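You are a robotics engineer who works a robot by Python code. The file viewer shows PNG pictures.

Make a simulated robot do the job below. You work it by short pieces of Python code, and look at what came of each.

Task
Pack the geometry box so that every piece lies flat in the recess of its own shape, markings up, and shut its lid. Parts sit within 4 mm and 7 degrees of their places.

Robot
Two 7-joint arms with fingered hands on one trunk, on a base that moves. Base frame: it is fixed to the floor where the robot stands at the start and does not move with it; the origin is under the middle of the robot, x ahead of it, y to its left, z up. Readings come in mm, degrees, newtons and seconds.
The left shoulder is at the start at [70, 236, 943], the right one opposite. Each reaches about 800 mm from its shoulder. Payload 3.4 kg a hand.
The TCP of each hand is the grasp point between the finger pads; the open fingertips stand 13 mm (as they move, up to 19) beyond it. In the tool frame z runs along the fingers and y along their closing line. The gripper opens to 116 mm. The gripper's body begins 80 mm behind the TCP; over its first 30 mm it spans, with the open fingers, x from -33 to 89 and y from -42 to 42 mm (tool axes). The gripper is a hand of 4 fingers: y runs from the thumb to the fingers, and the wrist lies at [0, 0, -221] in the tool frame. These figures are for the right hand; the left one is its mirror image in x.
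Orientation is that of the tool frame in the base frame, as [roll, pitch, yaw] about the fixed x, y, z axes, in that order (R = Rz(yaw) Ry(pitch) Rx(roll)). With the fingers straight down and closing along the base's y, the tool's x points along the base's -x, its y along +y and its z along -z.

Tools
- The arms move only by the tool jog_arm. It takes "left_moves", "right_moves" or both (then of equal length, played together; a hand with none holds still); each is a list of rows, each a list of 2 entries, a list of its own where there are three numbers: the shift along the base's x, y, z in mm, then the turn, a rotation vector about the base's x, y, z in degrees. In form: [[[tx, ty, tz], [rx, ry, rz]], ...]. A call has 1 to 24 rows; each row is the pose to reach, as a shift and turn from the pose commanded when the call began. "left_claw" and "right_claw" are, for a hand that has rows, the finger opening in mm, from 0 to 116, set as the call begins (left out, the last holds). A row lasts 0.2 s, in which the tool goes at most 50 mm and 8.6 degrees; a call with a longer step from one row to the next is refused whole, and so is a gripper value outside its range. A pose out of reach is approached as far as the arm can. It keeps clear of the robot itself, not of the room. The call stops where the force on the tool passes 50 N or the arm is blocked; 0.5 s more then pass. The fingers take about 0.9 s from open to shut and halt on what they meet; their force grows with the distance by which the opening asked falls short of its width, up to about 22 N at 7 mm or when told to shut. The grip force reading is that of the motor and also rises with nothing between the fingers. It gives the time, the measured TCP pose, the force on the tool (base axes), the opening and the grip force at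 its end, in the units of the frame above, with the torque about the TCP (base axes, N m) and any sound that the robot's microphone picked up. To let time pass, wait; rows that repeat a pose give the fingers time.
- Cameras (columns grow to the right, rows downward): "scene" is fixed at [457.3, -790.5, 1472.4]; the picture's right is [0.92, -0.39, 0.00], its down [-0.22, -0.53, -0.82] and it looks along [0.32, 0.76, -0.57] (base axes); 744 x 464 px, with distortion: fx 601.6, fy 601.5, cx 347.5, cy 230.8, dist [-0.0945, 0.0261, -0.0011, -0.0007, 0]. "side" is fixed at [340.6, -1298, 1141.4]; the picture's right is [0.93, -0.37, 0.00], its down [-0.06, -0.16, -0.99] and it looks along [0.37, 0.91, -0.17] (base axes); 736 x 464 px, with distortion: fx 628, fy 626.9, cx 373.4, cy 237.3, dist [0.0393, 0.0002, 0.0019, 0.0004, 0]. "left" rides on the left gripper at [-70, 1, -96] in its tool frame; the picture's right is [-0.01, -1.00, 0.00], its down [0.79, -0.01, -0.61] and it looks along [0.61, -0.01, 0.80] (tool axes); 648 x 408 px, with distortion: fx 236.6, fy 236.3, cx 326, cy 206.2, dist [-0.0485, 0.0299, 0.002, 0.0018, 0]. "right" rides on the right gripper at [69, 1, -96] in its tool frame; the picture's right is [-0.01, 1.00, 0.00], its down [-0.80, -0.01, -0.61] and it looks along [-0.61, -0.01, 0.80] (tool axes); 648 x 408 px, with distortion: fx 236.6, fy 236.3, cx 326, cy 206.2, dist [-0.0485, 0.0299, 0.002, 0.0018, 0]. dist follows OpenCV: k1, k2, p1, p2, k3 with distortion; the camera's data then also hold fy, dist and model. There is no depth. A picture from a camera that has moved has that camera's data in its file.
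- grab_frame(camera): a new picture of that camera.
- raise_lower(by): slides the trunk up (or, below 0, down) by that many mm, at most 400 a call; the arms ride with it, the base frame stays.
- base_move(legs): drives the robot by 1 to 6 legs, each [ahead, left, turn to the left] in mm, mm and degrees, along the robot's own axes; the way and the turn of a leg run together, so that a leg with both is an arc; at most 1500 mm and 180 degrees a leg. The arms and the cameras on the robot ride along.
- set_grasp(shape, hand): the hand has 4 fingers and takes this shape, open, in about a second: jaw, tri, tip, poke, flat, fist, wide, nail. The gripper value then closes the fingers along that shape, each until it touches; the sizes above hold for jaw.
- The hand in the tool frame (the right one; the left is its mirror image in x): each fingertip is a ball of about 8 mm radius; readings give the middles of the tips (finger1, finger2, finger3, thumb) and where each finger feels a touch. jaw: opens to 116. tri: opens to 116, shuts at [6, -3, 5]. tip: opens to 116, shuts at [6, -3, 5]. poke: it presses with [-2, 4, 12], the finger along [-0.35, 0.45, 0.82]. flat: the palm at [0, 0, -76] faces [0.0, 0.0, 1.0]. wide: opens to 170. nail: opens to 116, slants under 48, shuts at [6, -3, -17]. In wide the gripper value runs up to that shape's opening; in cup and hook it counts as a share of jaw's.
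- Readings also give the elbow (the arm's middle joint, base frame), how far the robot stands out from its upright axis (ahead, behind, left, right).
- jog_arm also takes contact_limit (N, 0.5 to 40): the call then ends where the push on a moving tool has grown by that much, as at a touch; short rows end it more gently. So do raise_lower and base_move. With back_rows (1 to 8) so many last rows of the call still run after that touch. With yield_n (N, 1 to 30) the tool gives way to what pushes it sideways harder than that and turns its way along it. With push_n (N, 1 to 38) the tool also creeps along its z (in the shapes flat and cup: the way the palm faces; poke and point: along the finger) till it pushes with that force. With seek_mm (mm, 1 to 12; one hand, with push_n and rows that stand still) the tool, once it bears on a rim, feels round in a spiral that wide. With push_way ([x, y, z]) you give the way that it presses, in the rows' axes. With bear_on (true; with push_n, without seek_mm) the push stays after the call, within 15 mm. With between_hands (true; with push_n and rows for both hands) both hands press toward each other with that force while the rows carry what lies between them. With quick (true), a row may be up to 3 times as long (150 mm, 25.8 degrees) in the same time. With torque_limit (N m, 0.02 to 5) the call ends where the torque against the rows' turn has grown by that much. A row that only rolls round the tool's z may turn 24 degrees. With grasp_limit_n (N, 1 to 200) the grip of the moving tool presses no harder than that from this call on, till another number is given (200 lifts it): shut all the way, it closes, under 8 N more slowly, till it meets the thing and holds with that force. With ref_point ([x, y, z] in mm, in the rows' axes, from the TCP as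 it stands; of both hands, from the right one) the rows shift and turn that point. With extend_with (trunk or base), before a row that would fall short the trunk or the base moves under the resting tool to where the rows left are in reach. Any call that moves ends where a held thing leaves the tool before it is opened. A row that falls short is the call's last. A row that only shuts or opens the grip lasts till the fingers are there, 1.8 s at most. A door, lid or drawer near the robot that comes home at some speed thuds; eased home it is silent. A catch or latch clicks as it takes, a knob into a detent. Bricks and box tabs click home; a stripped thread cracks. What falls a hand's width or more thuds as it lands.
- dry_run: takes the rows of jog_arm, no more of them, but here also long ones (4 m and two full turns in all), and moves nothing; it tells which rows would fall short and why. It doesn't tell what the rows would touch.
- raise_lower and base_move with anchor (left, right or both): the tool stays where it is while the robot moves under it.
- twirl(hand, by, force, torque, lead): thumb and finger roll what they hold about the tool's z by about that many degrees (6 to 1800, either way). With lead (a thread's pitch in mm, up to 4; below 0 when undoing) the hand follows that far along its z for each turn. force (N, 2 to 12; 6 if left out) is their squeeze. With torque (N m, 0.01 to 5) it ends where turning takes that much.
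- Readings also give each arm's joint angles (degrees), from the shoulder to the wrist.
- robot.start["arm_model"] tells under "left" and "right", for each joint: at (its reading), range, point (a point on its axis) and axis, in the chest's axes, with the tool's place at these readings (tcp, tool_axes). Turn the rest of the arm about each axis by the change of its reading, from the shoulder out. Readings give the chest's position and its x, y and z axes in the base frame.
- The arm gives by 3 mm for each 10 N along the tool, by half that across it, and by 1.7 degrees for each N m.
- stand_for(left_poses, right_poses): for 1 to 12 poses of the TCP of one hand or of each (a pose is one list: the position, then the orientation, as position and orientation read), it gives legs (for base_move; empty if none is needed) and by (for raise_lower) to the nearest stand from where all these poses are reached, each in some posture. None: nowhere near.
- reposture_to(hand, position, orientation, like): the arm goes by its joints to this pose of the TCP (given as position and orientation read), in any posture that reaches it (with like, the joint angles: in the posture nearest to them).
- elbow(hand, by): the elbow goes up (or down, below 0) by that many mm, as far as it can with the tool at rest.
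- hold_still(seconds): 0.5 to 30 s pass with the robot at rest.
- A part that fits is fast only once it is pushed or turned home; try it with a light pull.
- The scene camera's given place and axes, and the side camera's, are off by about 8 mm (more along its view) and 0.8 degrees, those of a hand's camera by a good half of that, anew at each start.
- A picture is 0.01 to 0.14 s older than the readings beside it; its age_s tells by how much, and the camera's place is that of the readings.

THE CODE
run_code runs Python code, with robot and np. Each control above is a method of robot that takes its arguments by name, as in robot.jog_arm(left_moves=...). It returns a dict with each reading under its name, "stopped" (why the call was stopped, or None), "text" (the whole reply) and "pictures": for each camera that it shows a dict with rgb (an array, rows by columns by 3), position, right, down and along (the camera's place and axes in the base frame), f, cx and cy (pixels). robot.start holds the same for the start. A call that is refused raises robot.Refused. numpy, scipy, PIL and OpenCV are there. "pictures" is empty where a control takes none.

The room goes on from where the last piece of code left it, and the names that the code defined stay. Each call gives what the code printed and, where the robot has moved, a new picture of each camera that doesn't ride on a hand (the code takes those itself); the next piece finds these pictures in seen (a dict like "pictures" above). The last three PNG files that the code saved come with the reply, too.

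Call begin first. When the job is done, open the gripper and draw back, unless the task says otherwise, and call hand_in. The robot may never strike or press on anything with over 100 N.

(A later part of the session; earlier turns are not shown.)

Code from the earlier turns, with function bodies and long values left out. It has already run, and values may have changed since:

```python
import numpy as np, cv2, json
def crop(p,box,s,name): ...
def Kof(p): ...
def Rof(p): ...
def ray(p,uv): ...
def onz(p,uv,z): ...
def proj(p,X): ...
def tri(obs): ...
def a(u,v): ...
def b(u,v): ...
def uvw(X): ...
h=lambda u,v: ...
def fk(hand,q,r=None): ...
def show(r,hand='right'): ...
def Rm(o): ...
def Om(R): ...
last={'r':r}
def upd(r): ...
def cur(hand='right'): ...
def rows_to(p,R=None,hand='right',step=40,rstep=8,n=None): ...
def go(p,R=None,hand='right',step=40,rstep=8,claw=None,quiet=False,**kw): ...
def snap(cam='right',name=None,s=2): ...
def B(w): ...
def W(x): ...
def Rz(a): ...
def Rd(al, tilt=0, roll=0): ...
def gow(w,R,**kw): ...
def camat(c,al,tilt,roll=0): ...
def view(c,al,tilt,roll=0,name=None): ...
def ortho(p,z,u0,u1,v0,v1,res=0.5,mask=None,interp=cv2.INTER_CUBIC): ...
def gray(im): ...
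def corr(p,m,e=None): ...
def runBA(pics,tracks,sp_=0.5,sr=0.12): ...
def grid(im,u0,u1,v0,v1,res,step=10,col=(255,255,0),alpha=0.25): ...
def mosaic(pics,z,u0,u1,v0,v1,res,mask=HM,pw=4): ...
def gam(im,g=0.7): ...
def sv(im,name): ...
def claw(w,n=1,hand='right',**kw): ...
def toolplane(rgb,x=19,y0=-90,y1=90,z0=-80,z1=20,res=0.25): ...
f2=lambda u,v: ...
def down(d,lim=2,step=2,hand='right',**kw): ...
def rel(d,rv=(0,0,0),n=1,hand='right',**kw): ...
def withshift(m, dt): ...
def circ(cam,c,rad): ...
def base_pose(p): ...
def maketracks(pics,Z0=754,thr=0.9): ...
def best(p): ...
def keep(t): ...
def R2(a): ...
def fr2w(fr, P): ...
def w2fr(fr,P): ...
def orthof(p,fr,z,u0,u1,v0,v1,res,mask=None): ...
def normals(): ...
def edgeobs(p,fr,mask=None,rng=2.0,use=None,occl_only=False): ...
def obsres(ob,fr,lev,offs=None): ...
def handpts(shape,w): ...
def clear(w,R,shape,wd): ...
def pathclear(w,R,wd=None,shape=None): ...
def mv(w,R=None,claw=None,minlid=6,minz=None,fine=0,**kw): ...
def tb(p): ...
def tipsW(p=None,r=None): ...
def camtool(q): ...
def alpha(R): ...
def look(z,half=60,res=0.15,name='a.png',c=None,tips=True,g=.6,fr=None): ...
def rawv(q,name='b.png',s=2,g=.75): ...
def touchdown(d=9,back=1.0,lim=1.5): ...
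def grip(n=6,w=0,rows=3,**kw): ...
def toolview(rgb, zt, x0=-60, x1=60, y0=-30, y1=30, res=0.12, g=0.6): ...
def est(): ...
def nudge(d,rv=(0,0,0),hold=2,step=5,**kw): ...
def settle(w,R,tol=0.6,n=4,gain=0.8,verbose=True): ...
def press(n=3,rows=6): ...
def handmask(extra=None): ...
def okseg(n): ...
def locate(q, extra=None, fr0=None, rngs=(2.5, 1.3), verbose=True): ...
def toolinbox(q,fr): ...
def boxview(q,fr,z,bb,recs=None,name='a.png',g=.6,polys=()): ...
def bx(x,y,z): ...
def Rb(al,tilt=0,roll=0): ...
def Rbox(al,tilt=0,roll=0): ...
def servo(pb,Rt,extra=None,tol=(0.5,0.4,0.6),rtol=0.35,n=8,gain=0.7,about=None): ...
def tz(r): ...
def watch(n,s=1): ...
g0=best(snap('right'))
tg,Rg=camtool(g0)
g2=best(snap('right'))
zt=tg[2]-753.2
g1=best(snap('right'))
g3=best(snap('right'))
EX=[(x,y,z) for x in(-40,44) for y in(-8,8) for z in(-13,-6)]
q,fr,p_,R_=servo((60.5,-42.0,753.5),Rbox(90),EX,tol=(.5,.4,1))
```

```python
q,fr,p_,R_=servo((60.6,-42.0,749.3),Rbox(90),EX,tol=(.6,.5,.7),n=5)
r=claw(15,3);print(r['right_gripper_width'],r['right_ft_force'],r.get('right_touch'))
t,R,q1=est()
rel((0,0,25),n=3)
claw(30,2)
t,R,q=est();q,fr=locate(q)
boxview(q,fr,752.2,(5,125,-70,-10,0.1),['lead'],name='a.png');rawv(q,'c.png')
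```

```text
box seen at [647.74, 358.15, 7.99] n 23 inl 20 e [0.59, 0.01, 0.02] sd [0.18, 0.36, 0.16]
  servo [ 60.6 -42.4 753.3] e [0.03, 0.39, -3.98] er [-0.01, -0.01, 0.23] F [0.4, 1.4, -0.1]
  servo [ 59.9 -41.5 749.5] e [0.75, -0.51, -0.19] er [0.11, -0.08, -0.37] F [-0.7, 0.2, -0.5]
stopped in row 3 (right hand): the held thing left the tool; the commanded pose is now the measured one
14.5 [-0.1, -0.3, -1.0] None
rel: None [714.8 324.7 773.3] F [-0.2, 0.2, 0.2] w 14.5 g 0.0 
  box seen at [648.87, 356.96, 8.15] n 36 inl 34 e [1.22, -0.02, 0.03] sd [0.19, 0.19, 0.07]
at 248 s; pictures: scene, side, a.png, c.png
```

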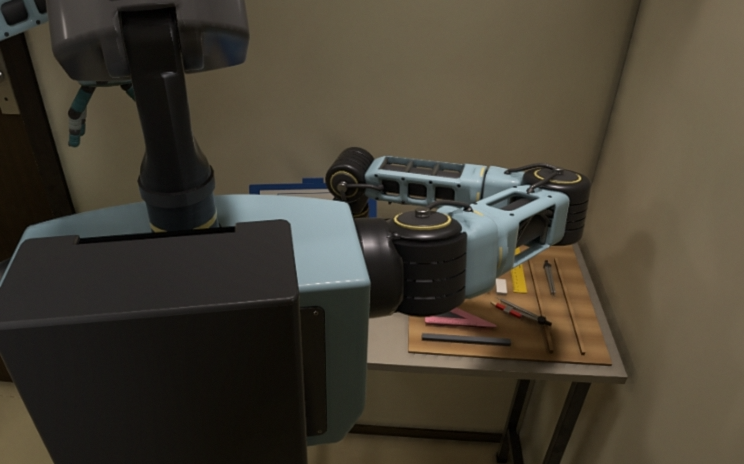

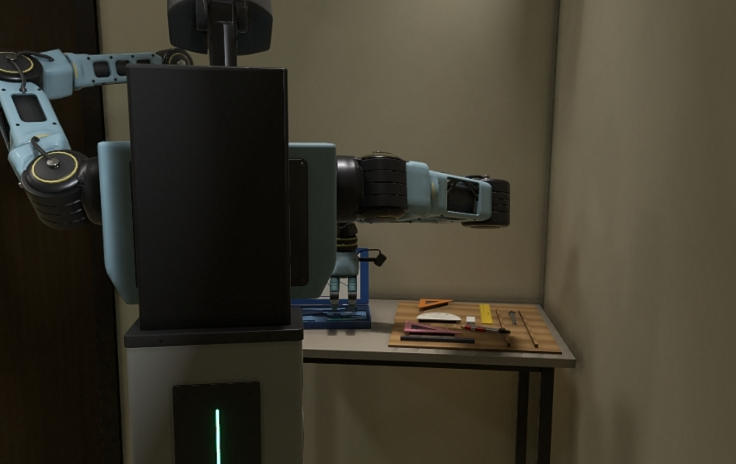

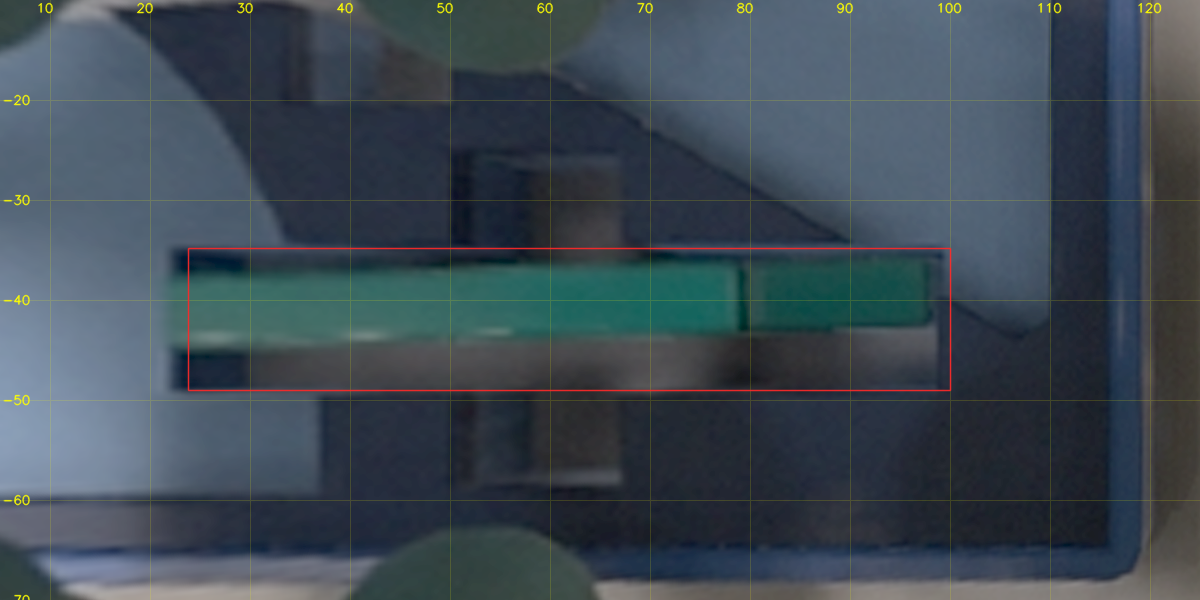

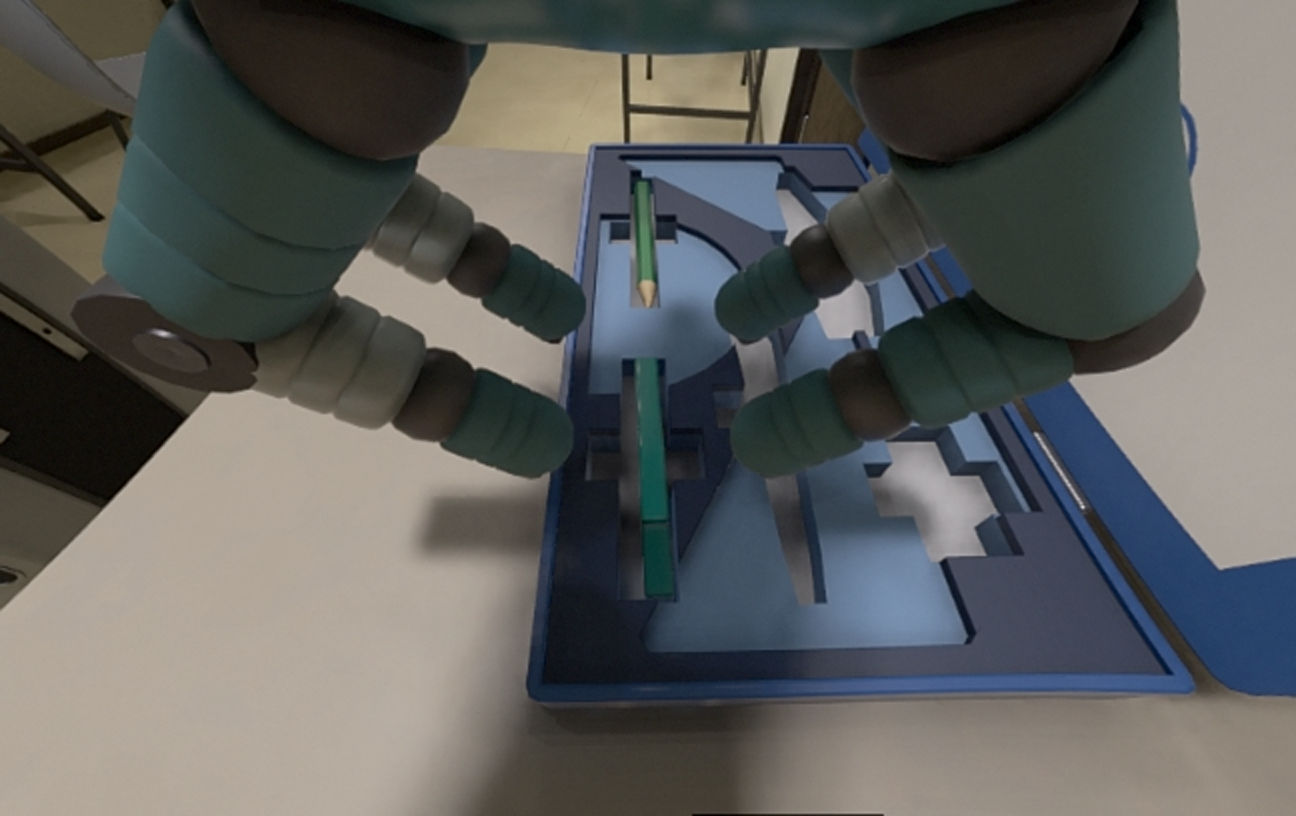

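```python
claw(13,2)
mv(bx(45.5,-40.7,760),Rb(91.3),step=8)
EX=[(x,y,z) for x in(-25,58) for y in(-8,8) for z in(-10,2)]
q,fr,p_,R_=servo((45.5,-40.7,754),Rbox(91.3),EX,tol=(.8,.6,1),n=3)
boxview(q,fr,757.5,(5,125,-65,-15,0.1),['lead'],name='a.png');rawv(q)
```

```text
at [698.  324.8 761.2] err [-0.6  0.9  1.2] rot [0.1 0.  0.2] clr [ 55. 160. 770.] elb u 986 q7 68 F [-0.2, -0.7, -0.2] w 13.8
  box seen at [648.19, 357.51, 8.04] n 37 inl 35 e [0.5, -0.01, 0.02] sd [0.18, 0.2, 0.11]
  servo [ 44.9 -39.4 761.6] e [0.65, -1.34, -7.56] er [-0.09, 0.03, -0.32] F [-0.2, -0.7, -0.2]
  servo [ 44.8 -40.8 753.5] e [0.73, 0.05, 0.47] er [-0.03, -0.12, -0.27] F [0.3, 0.0, 0.1]
at 252 s; pictures: scene, side, a.png, b.png
```

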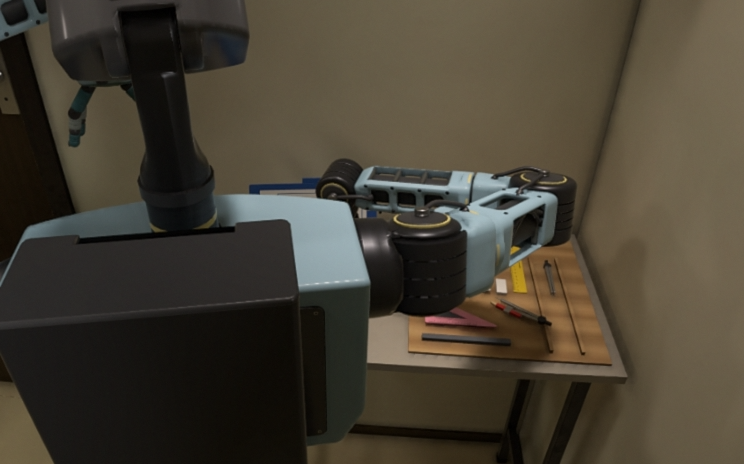

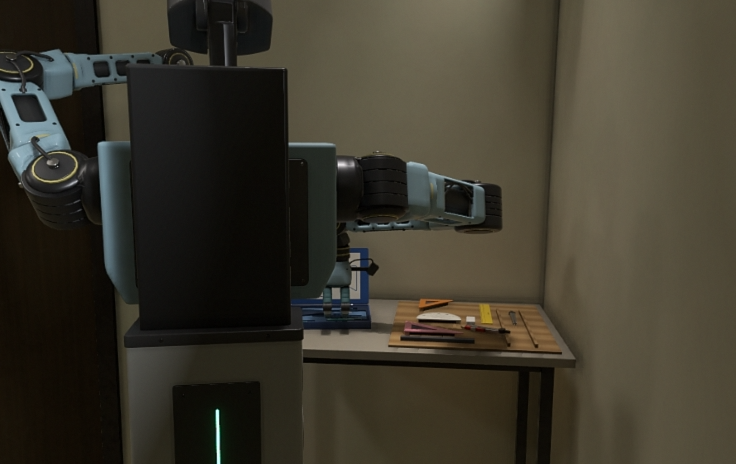

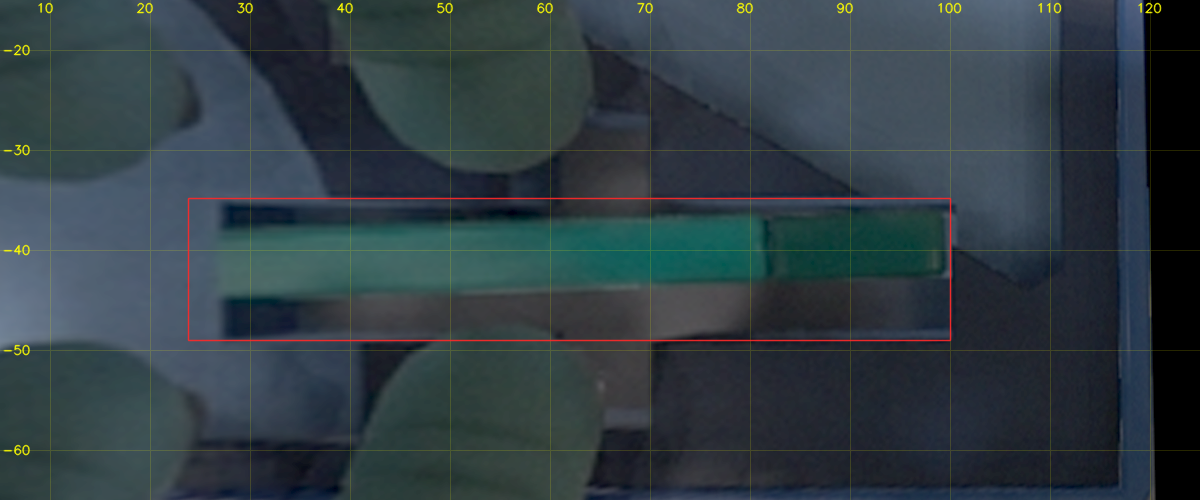

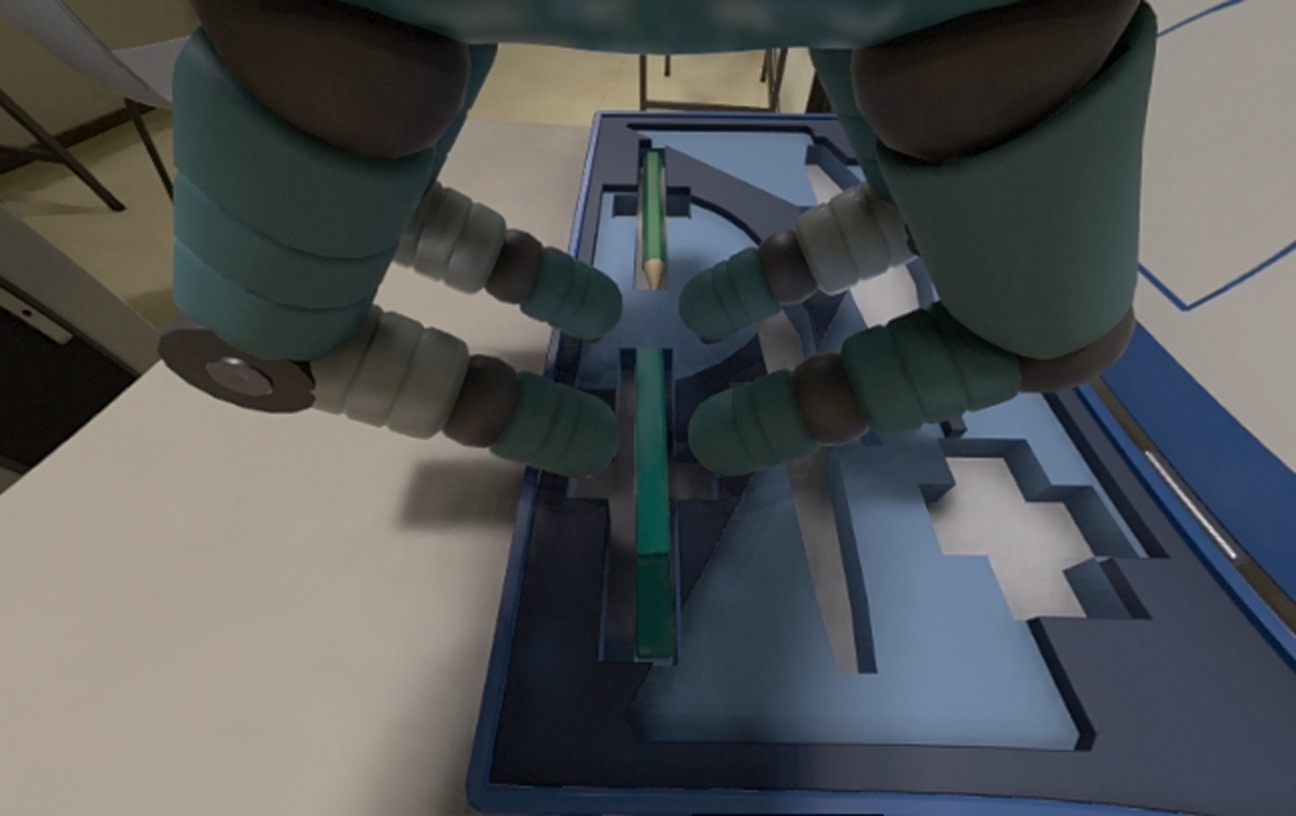

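```python
claw(6,2)
q,fr,p_,R_=servo((45.8,-40.7,750.5),Rbox(91.3),EX,tol=(.7,.6,1),n=3)
r=down(p_[2]-745.5,2,1);print(r.get('right_touch'))
press(2,4)
t,R,q=est();q,fr=locate(q,EX);print(toolinbox(q,fr)[0])
r=grip(15,0,4)
watch(1)
g0=best(snap('right'))
r=rel((0,0,5),n=3)
watch(2)
g1=best(snap('right'))
sv(np.vstack([toolview(g['rgb'],-12,y0=-18,y1=18) for g in(g0,g1)]),'a.png');rawv(g1)
```

```text
box seen at [648.38, 356.95, 8.06] n 36 inl 33 e [0.27, -0.03, 0.02] sd [0.16, 0.21, 0.12]
  servo [ 44.9 -40.8 753.5] e [0.86, 0.05, -2.97] er [-0.08, -0.08, -0.3] F [0.6, -0.8, -0.6]
  servo [ 45.  -40.8 750.9] e [0.77, 0.15, -0.44] er [-0.03, -0.01, 0.24] F [0.5, 0.0, -0.6]
  servo [ 45.  -40.9 750.9] e [0.82, 0.23, -0.43] er [-0.02, -0.02, 0.24] F [-0.9, -0.7, -0.3]
  servo [ 46.1 -41.2 750.4] e [-0.32, 0.5, 0.1] er [0.07, -0.07, -0.35] F [-0.4, 0.5, -0.3]
down: stopped in row 5 (right hand): the force on the tool changed by as much as was asked; the commanded pose now lies on the row's line, as far along as the tool got [700.4 324.1 747.2] F [0.9, 0.0, 0.1] T [-0.05, 0.04, 0.01] w 6.7
[[22.5, 8.7, -9.9], None, None, None]
press None [700.4 324.5 747.1] [-0.2, 0.8, 3.1] [-0.51, 0.01, 1.84] 
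 touch [[23.0, 10.7, -9.4], None, None, None] 
 tips [[19.7, 11.2, -17.6], [-18.9, 10.4, -17.1], [-19.1, -10.7, -18.1], [18.8, -11.4, -17.6]]
  box seen at [648.6, 357.95, 8.03] n 31 inl 26 e [0.64, 0.02, 0.02] sd [0.17, 0.23, 0.15]
[ 46.7 -39.9 747.2]
grip None w 0.0 g 10.6 F [-1.0, 1.0, 0.7] [700.7 323.  745. ] 
 tips [[18.8, 6.8, -16.9], [-19.1, 6.6, -17.0], [-19.5, -6.6, -16.5], [19.7, -6.6, -17.0]] 
 touch [[17.3, 2.6, -10.5], [-18.4, 2.9, -10.3], [-18.1, -2.8, -10.2], [18.7, -2.7, -9.4]]
  t 260.0 w 0.0 g 10.5 Fz 0.19 z 745.0 [(3.3, -9.6), (2.9, -9.2), (-3.0, -9.9), (-2.8, -10.1)]
rel: None [701.1 323.4 750. ] F [0.0, 0.1, 0.2] w 0.0 g 10.5 [[18.1, 3.1, -10.0], [-18.0, 2.8, -10.3], [-17.3, -3.3, -9.9], [17.9, -2.9, -11.6]]
  t 262.0 w 0.0 g 11.2 Fz 0.14 z 750.1 [(3.5, -9.6), (2.6, -10.7), (-3.0, -10.0), (-3.1, -10.6)]
  t 263.0 w 0.0 g 10.4 Fz -0.07 z 750.1 [(3.2, -9.4), (3.3, -10.8), (-2.4, -10.3), (-3.2, -10.8)]
at 263 s; pictures: scene, side, a.png, b.png
```

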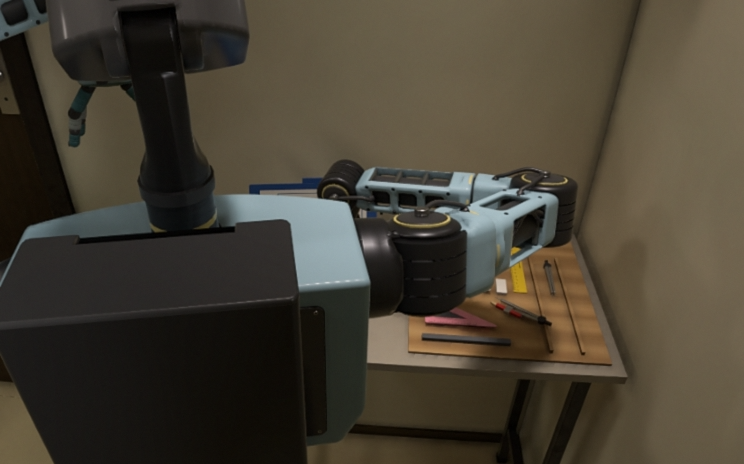

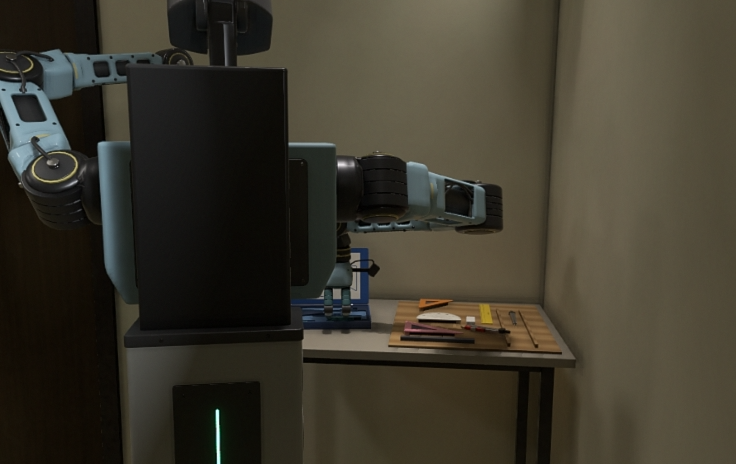

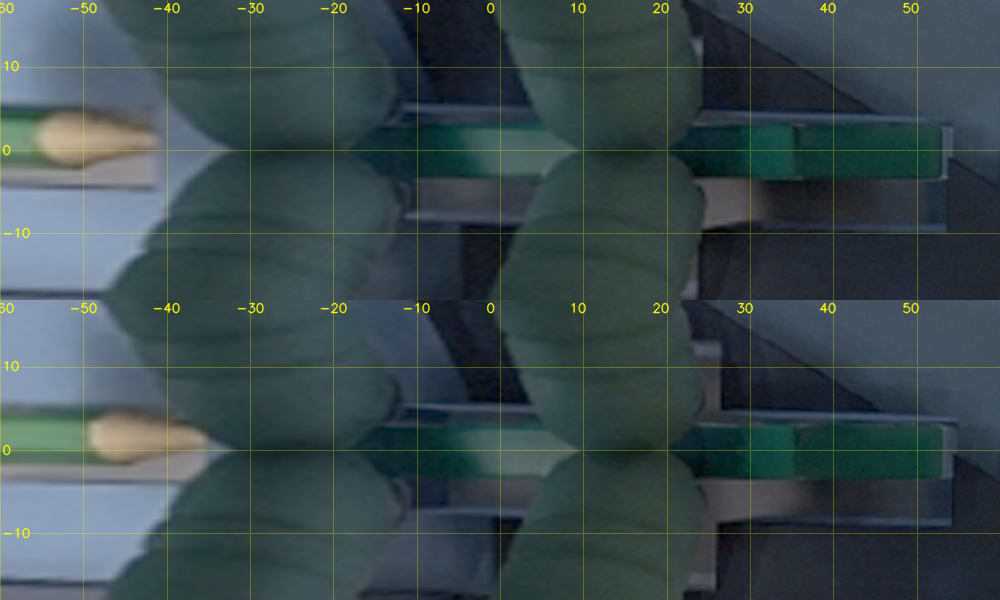

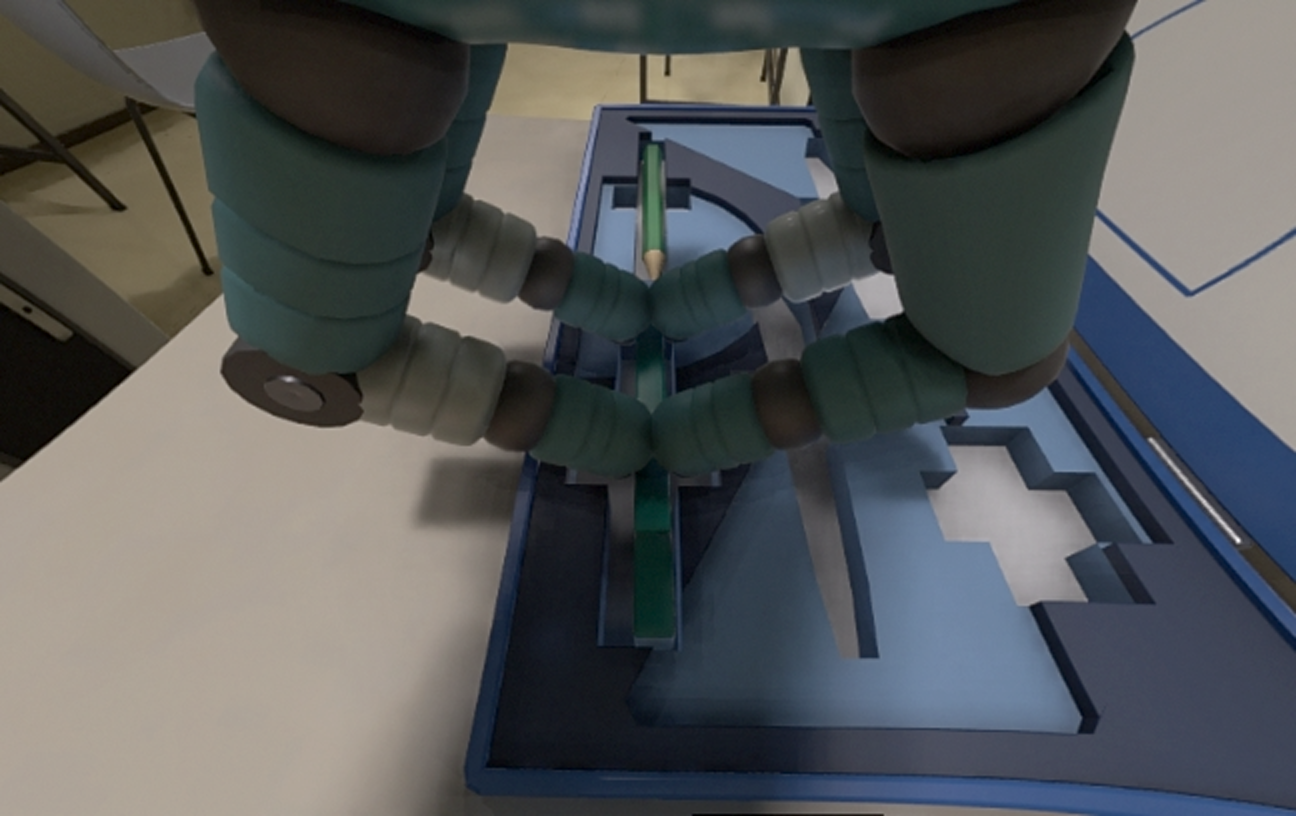

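```python
r=rel((0,0,25),n=5)
mv((830,335,778),Rd(60),step=18,rstep=6)
mv((965,462,775),Rd(0),step=18,rstep=6)
mv((965,462,751),Rd(0),step=8)
print(tz(last['r']))
r=down(6,1.5,1)
r=claw(22,3)
t,R,q=est();rawv(q,'b.png');print(t)
q=look(758.6,name='a.png')
```

```text
rel: None [698.8 325.  777.9] F [0.3, -1.1, -0.1] w 0.0 g 11.0 [[18.0, 3.0, -10.1], [-17.7, 3.7, -9.5], [-17.8, -3.1, -9.3], [18.0, -2.7, -11.1]]
at [832.3 333.2 776.4] err [ 2.3 -1.8 -1.6] rot [-0.1 -0.2 -0.2] clr [ 65. 155. 788.] elb u 1064 q7 86 F [0.8, -0.7, 0.3] w 0.0
at [965.  462.  772.8] err [-0.  -0.  -2.2] rot [-0.2 -0.   0.2] clr [ 95.  25. 786.] elb u 1048 q7 111 F [0.4, -0.2, 0.1] w 0.0
at [964.1 461.9 751.7] err [-0.9 -0.1  0.7] rot [ 0.3 -0.  -0.3] clr [146.  25. 762.] elb u 1047 q7 112 F [0.8, -0.9, 0.1] w 0.0
[(2.4, -9.9), (3.0, -10.2), (-3.3, -10.0), (-3.1, -10.2)]
down: stopped in row 6 (right hand): the force on the tool changed by as much as was asked; the commanded pose now lies on the row's line, as far along as the tool got [962.9 461.9 747.9] F [-0.1, 0.2, 0.5] T [-0.03, 0.01, 0.01] w 0.0
[962.8 462.  747.8]
tool by camera [962.8 462.  747.8] alpha -0.26
at 274 s; pictures: scene, side, b.png, a.png
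```

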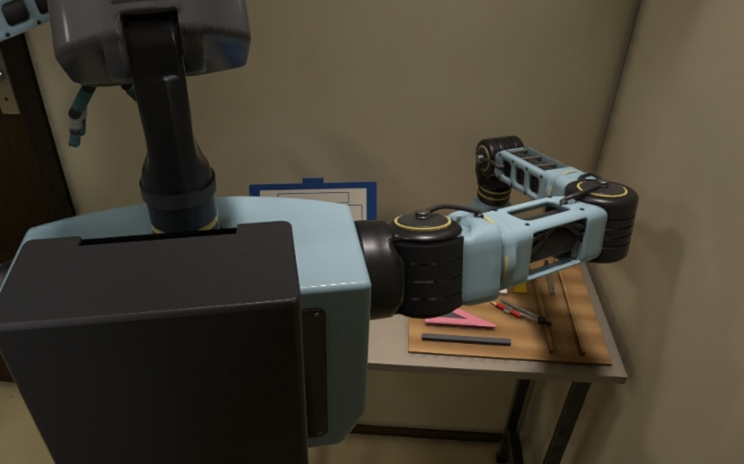

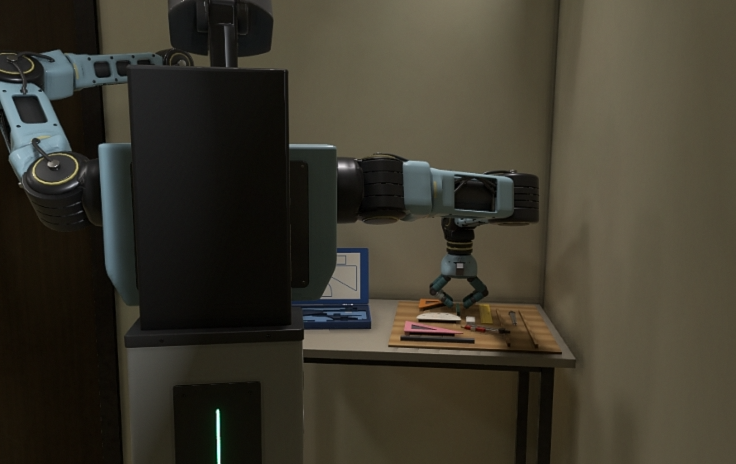

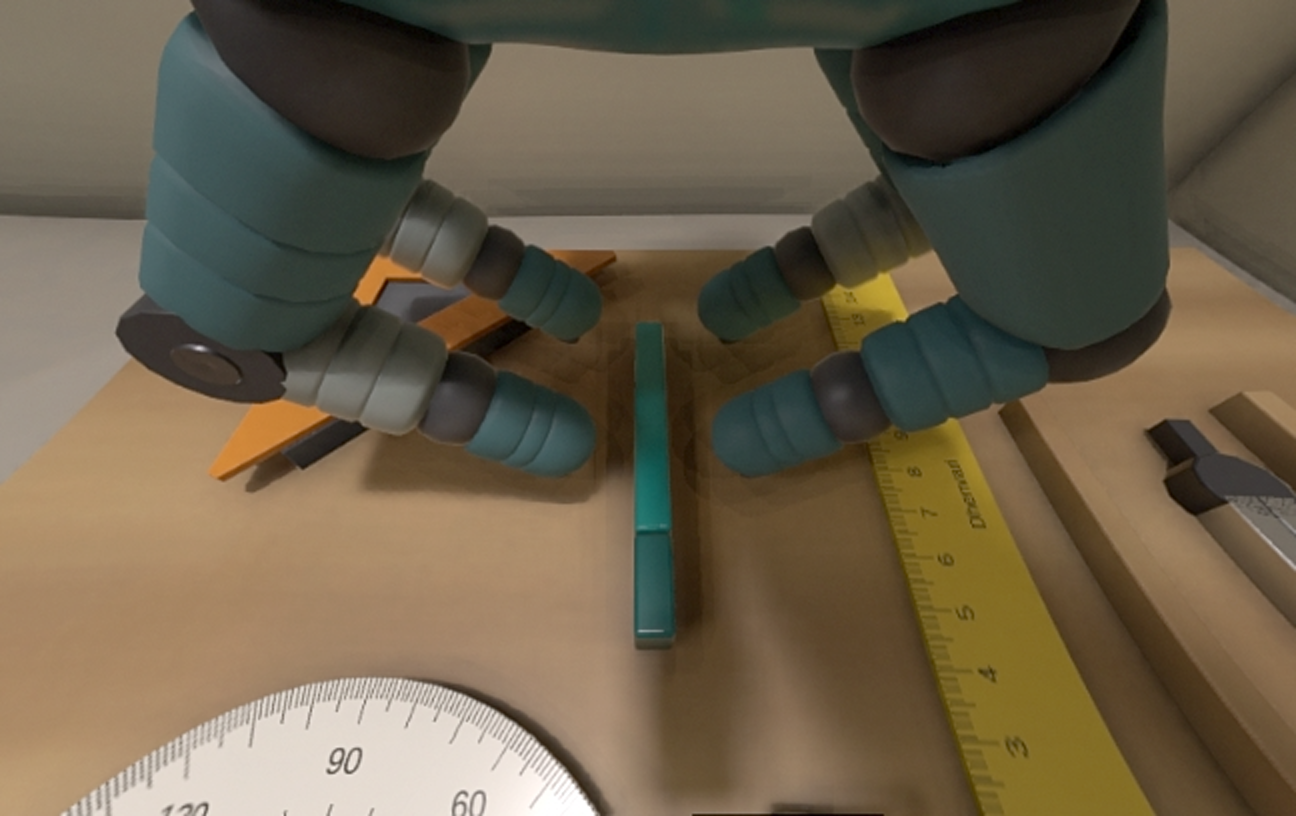

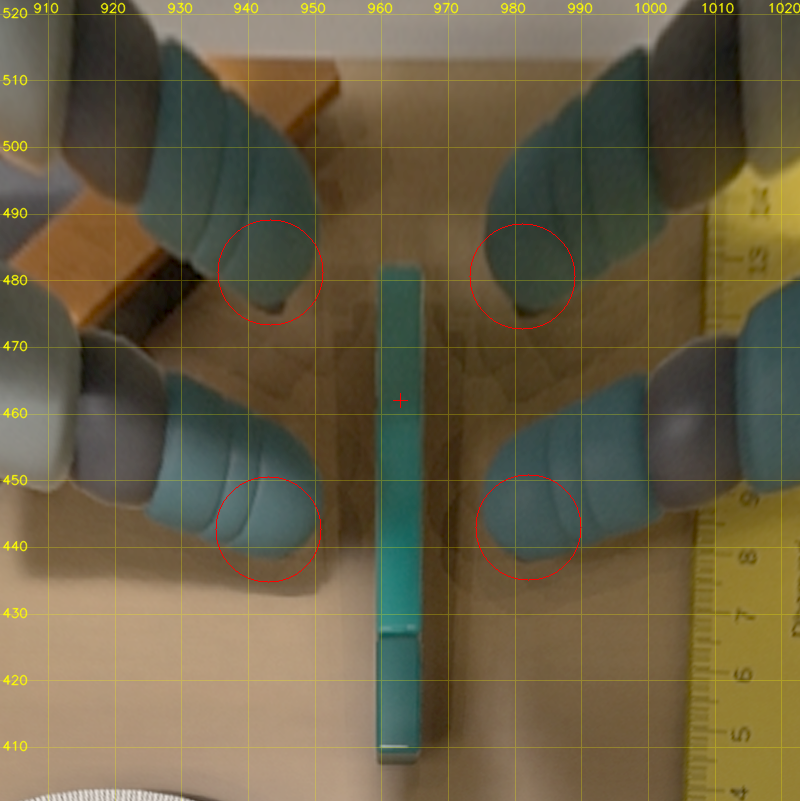

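```python
nudge((0,-16,0),step=8)
t,R,q=settle((965,446,741.5),Rd(0),n=1,tol=1)
nudge((15,0,0),step=5)
t,R,q=est();print(t)
q=look(753.5,name='a.png');rawv(q)
```

```text
settle [963.4 446.6 748.7] e [ 1.6 -0.6 -7.2] er [-0.4 -0.   0.3]
  settle [965.4 446.3 742.5] e [-0.4 -0.3 -1. ] er [ 0.2 -0.1 -0.2]
[979.1 447.4 742.3]
tool by camera [979.1 447.4 742.3] alpha 0.21
at 278 s; pictures: scene, side, a.png, b.png
```

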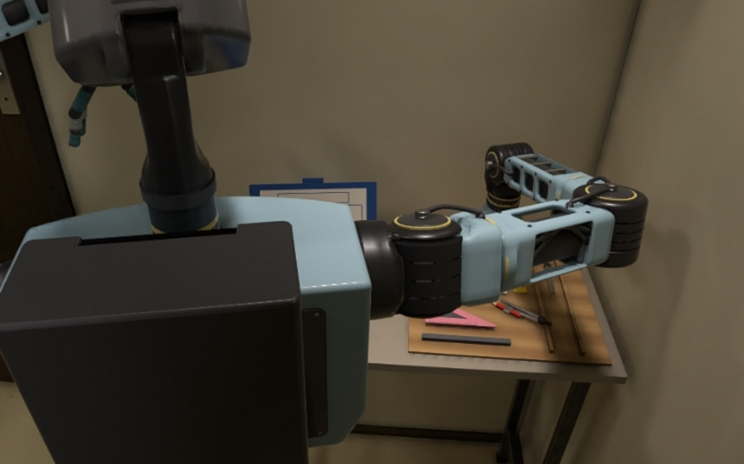

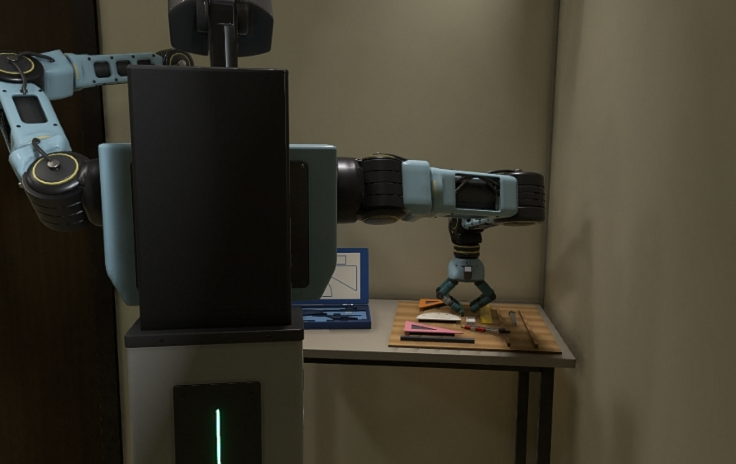

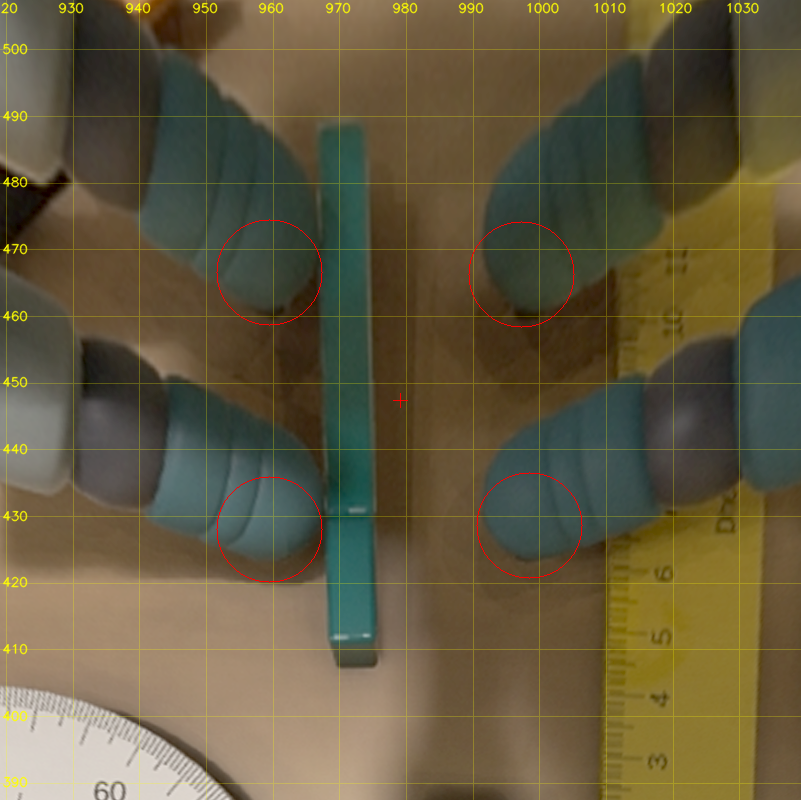

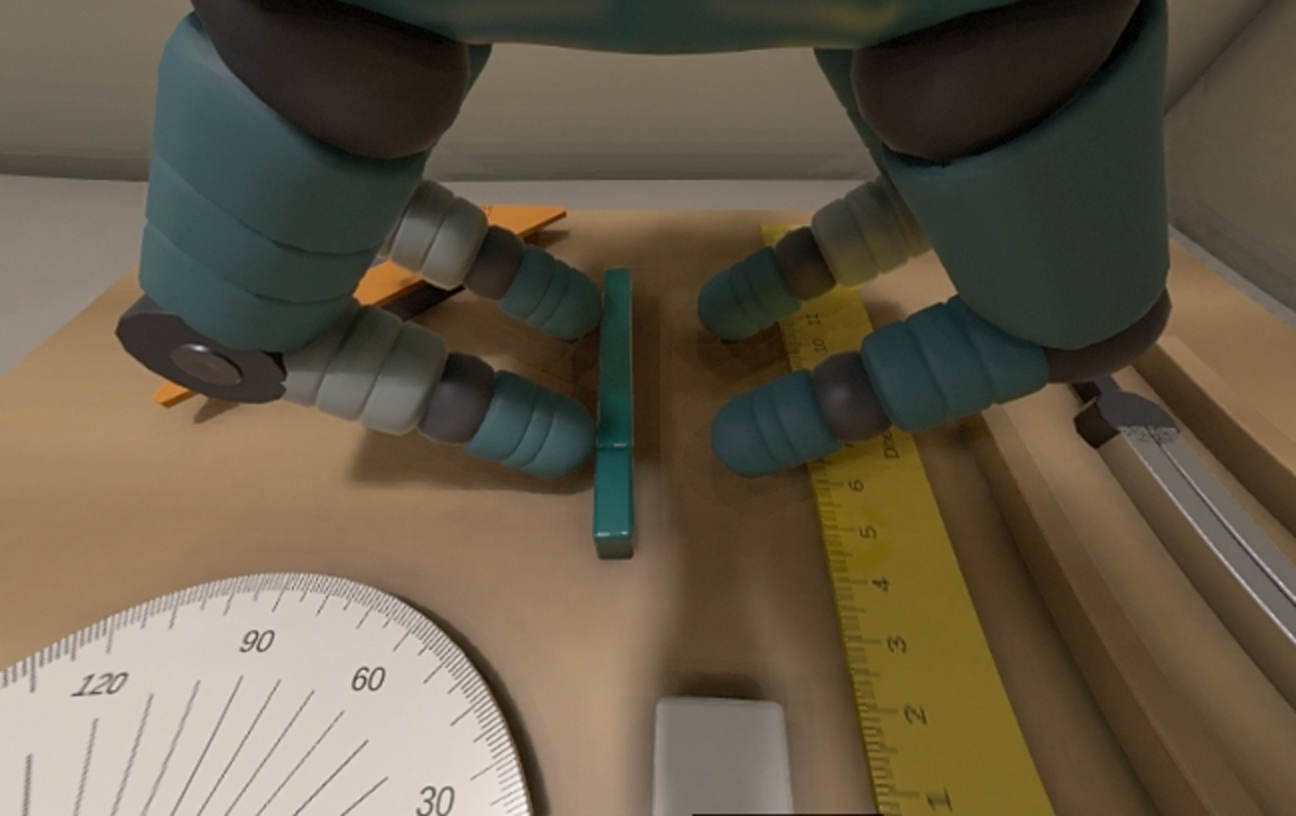

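```python
nudge((-2,0,-3),step=3)
r=upd(robot.jog_arm(right_moves=[[list(map(float,B(d))),[0,0,0]] for d in[(2,0,1),(5,0,3.5),(8,0,6),(11,0,8),(11,0,8)]]))
t,R,q=est();print(t)
q=look(753.5,name='a.png');rawv(q)
```

```text
[988.  447.2 746.8]
tool by camera [988.  447.2 746.8] alpha 0.23
at 280 s; pictures: scene, side, a.png, b.png
```

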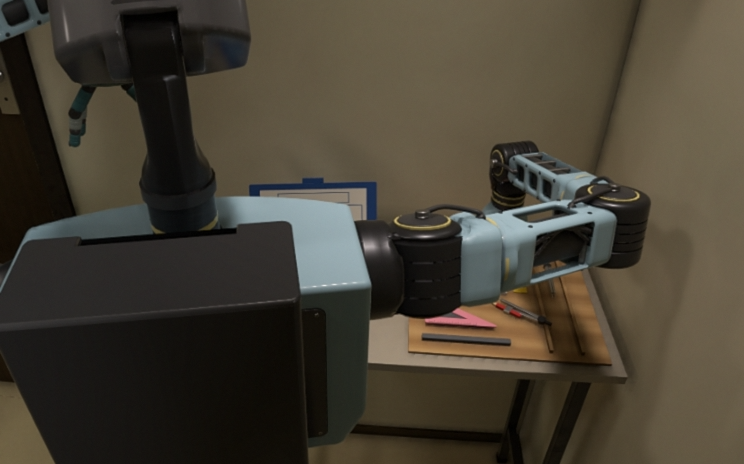

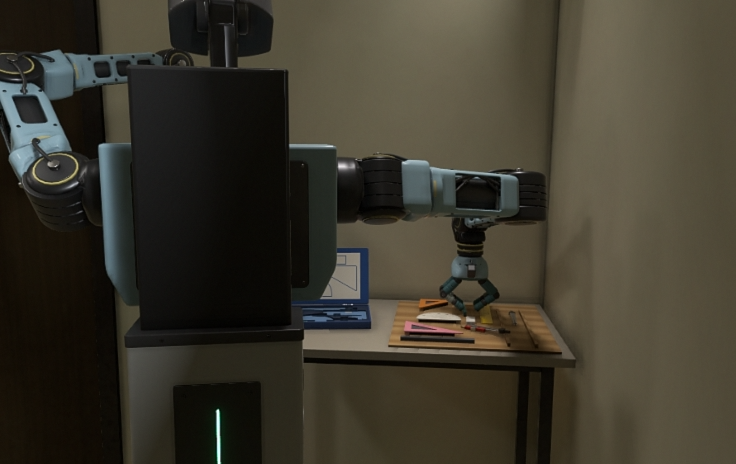

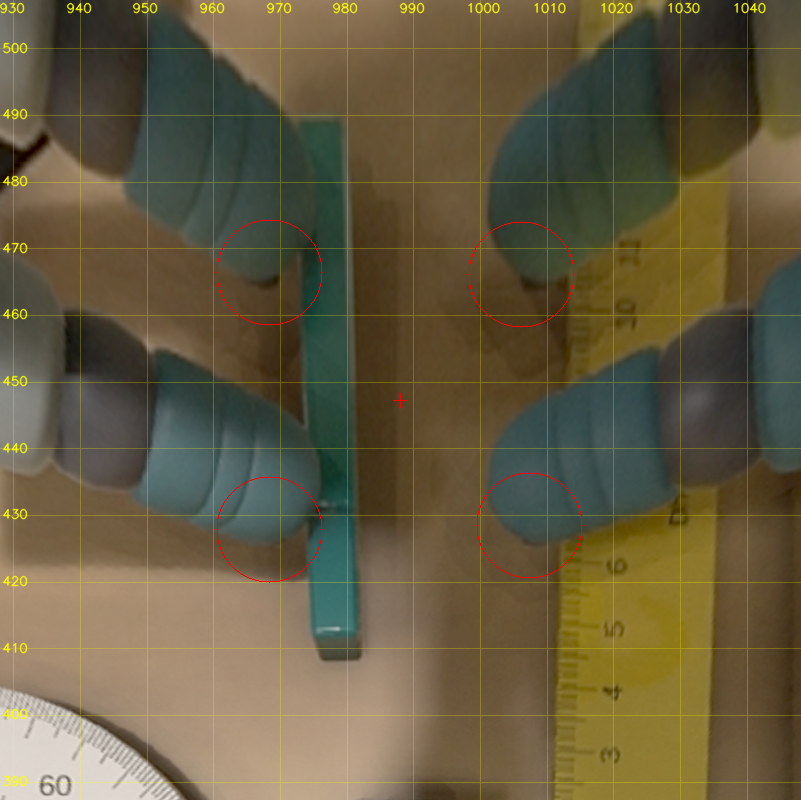

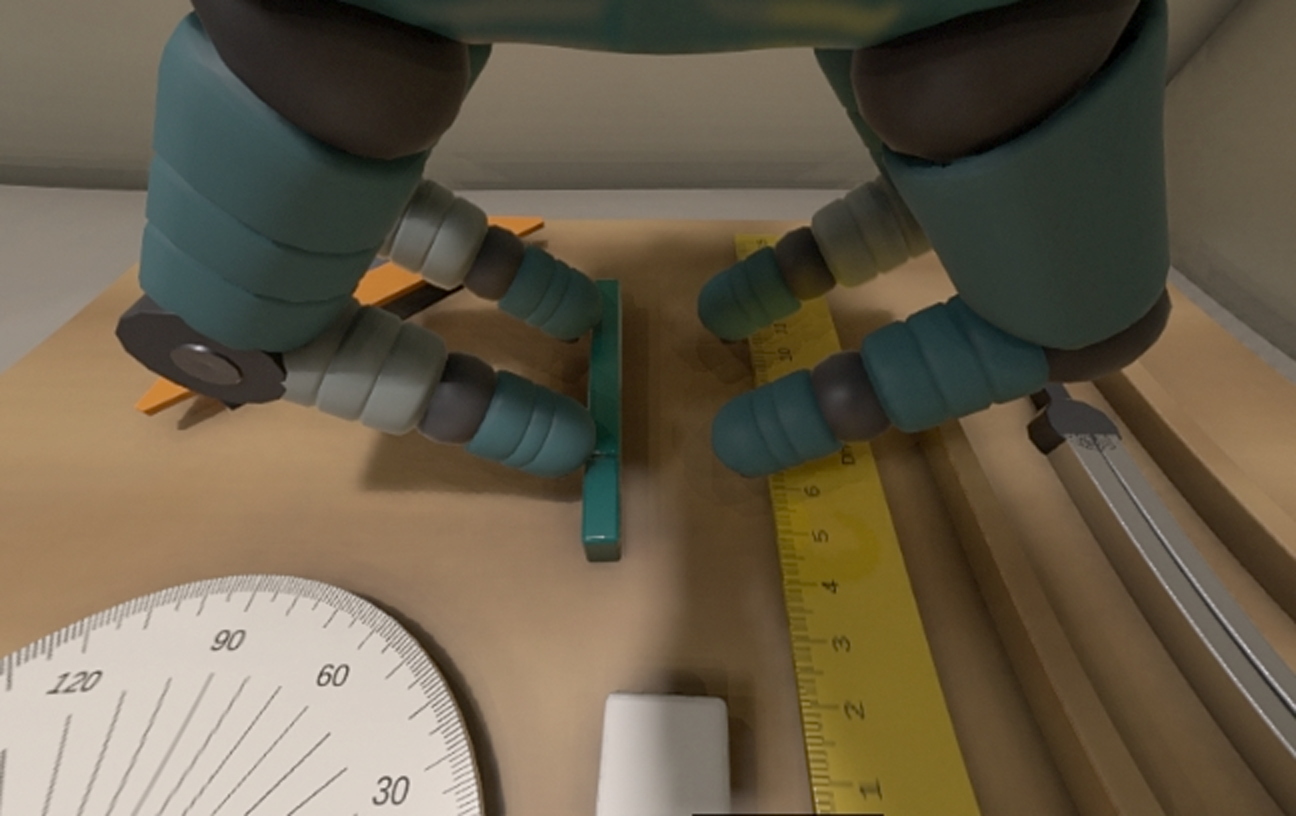

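```python
nudge((-2,0,8),step=4)
q=look(758.6,name='c.png')
t,R,q=settle((994.8,446.5,754),Rd(1.2),n=3,tol=0.6)
r=down(5.5,1.2,1);print(r.get('right_touch'))
r=press(1.5,3)
r=upd(robot.jog_arm(right_moves=[[list(map(float,B((1.2*(i+1),0,0)))),[0,0,0]] for i in range(7)],push_n=1.5));print(r['stopped'],r.get('right_touch'),W(cur()[0]))
nudge((0,0,10),step=5)
q=look(753.5,name='a.png');rawv(q)
```

```text
tool by camera [987.8 446.6 755.3] alpha 0.29
  settle [987.8 446.6 755.3] e [ 7.  -0.1 -1.3] er [0.2 0.1 0.9]
  settle [993.7 446.9 755. ] e [ 1.1 -0.4 -1. ] er [-0.2 -0.1  0.4]
  settle [995.  446.7 754.2] e [-0.2 -0.2 -0.2] er [-0.2 -0.1 -0.1]
down: stopped in row 6 (right hand): the force on the tool changed by as much as was asked; the commanded pose now lies on the row's line, as far along as the tool got [992.9 445.6 750.6] F [-0.5, 0.1, -0.9] T [0.03, 0.01, -0.01] w 22.1
None
press None [993.1 445.6 750.3] [-0.1, 0.7, 2.1] [-0.13, -0.12, 1.28] 
 touch [[18.8, 16.3, -9.1], [-17.7, 16.9, -9.4], None, None] 
 tips [[19.4, 19.2, -18.5], [-19.2, 19.5, -17.8], [-18.7, -18.3, -16.9], [18.9, -19.4, -16.6]]
None [[19.5, 16.9, -7.5], None, None, None] [1002.1  445.4  751.1]
tool by camera [1001.4  445.2  758.3] alpha 1.38
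at 288 s; pictures: scene, side, c.png, a.png, b.png
```

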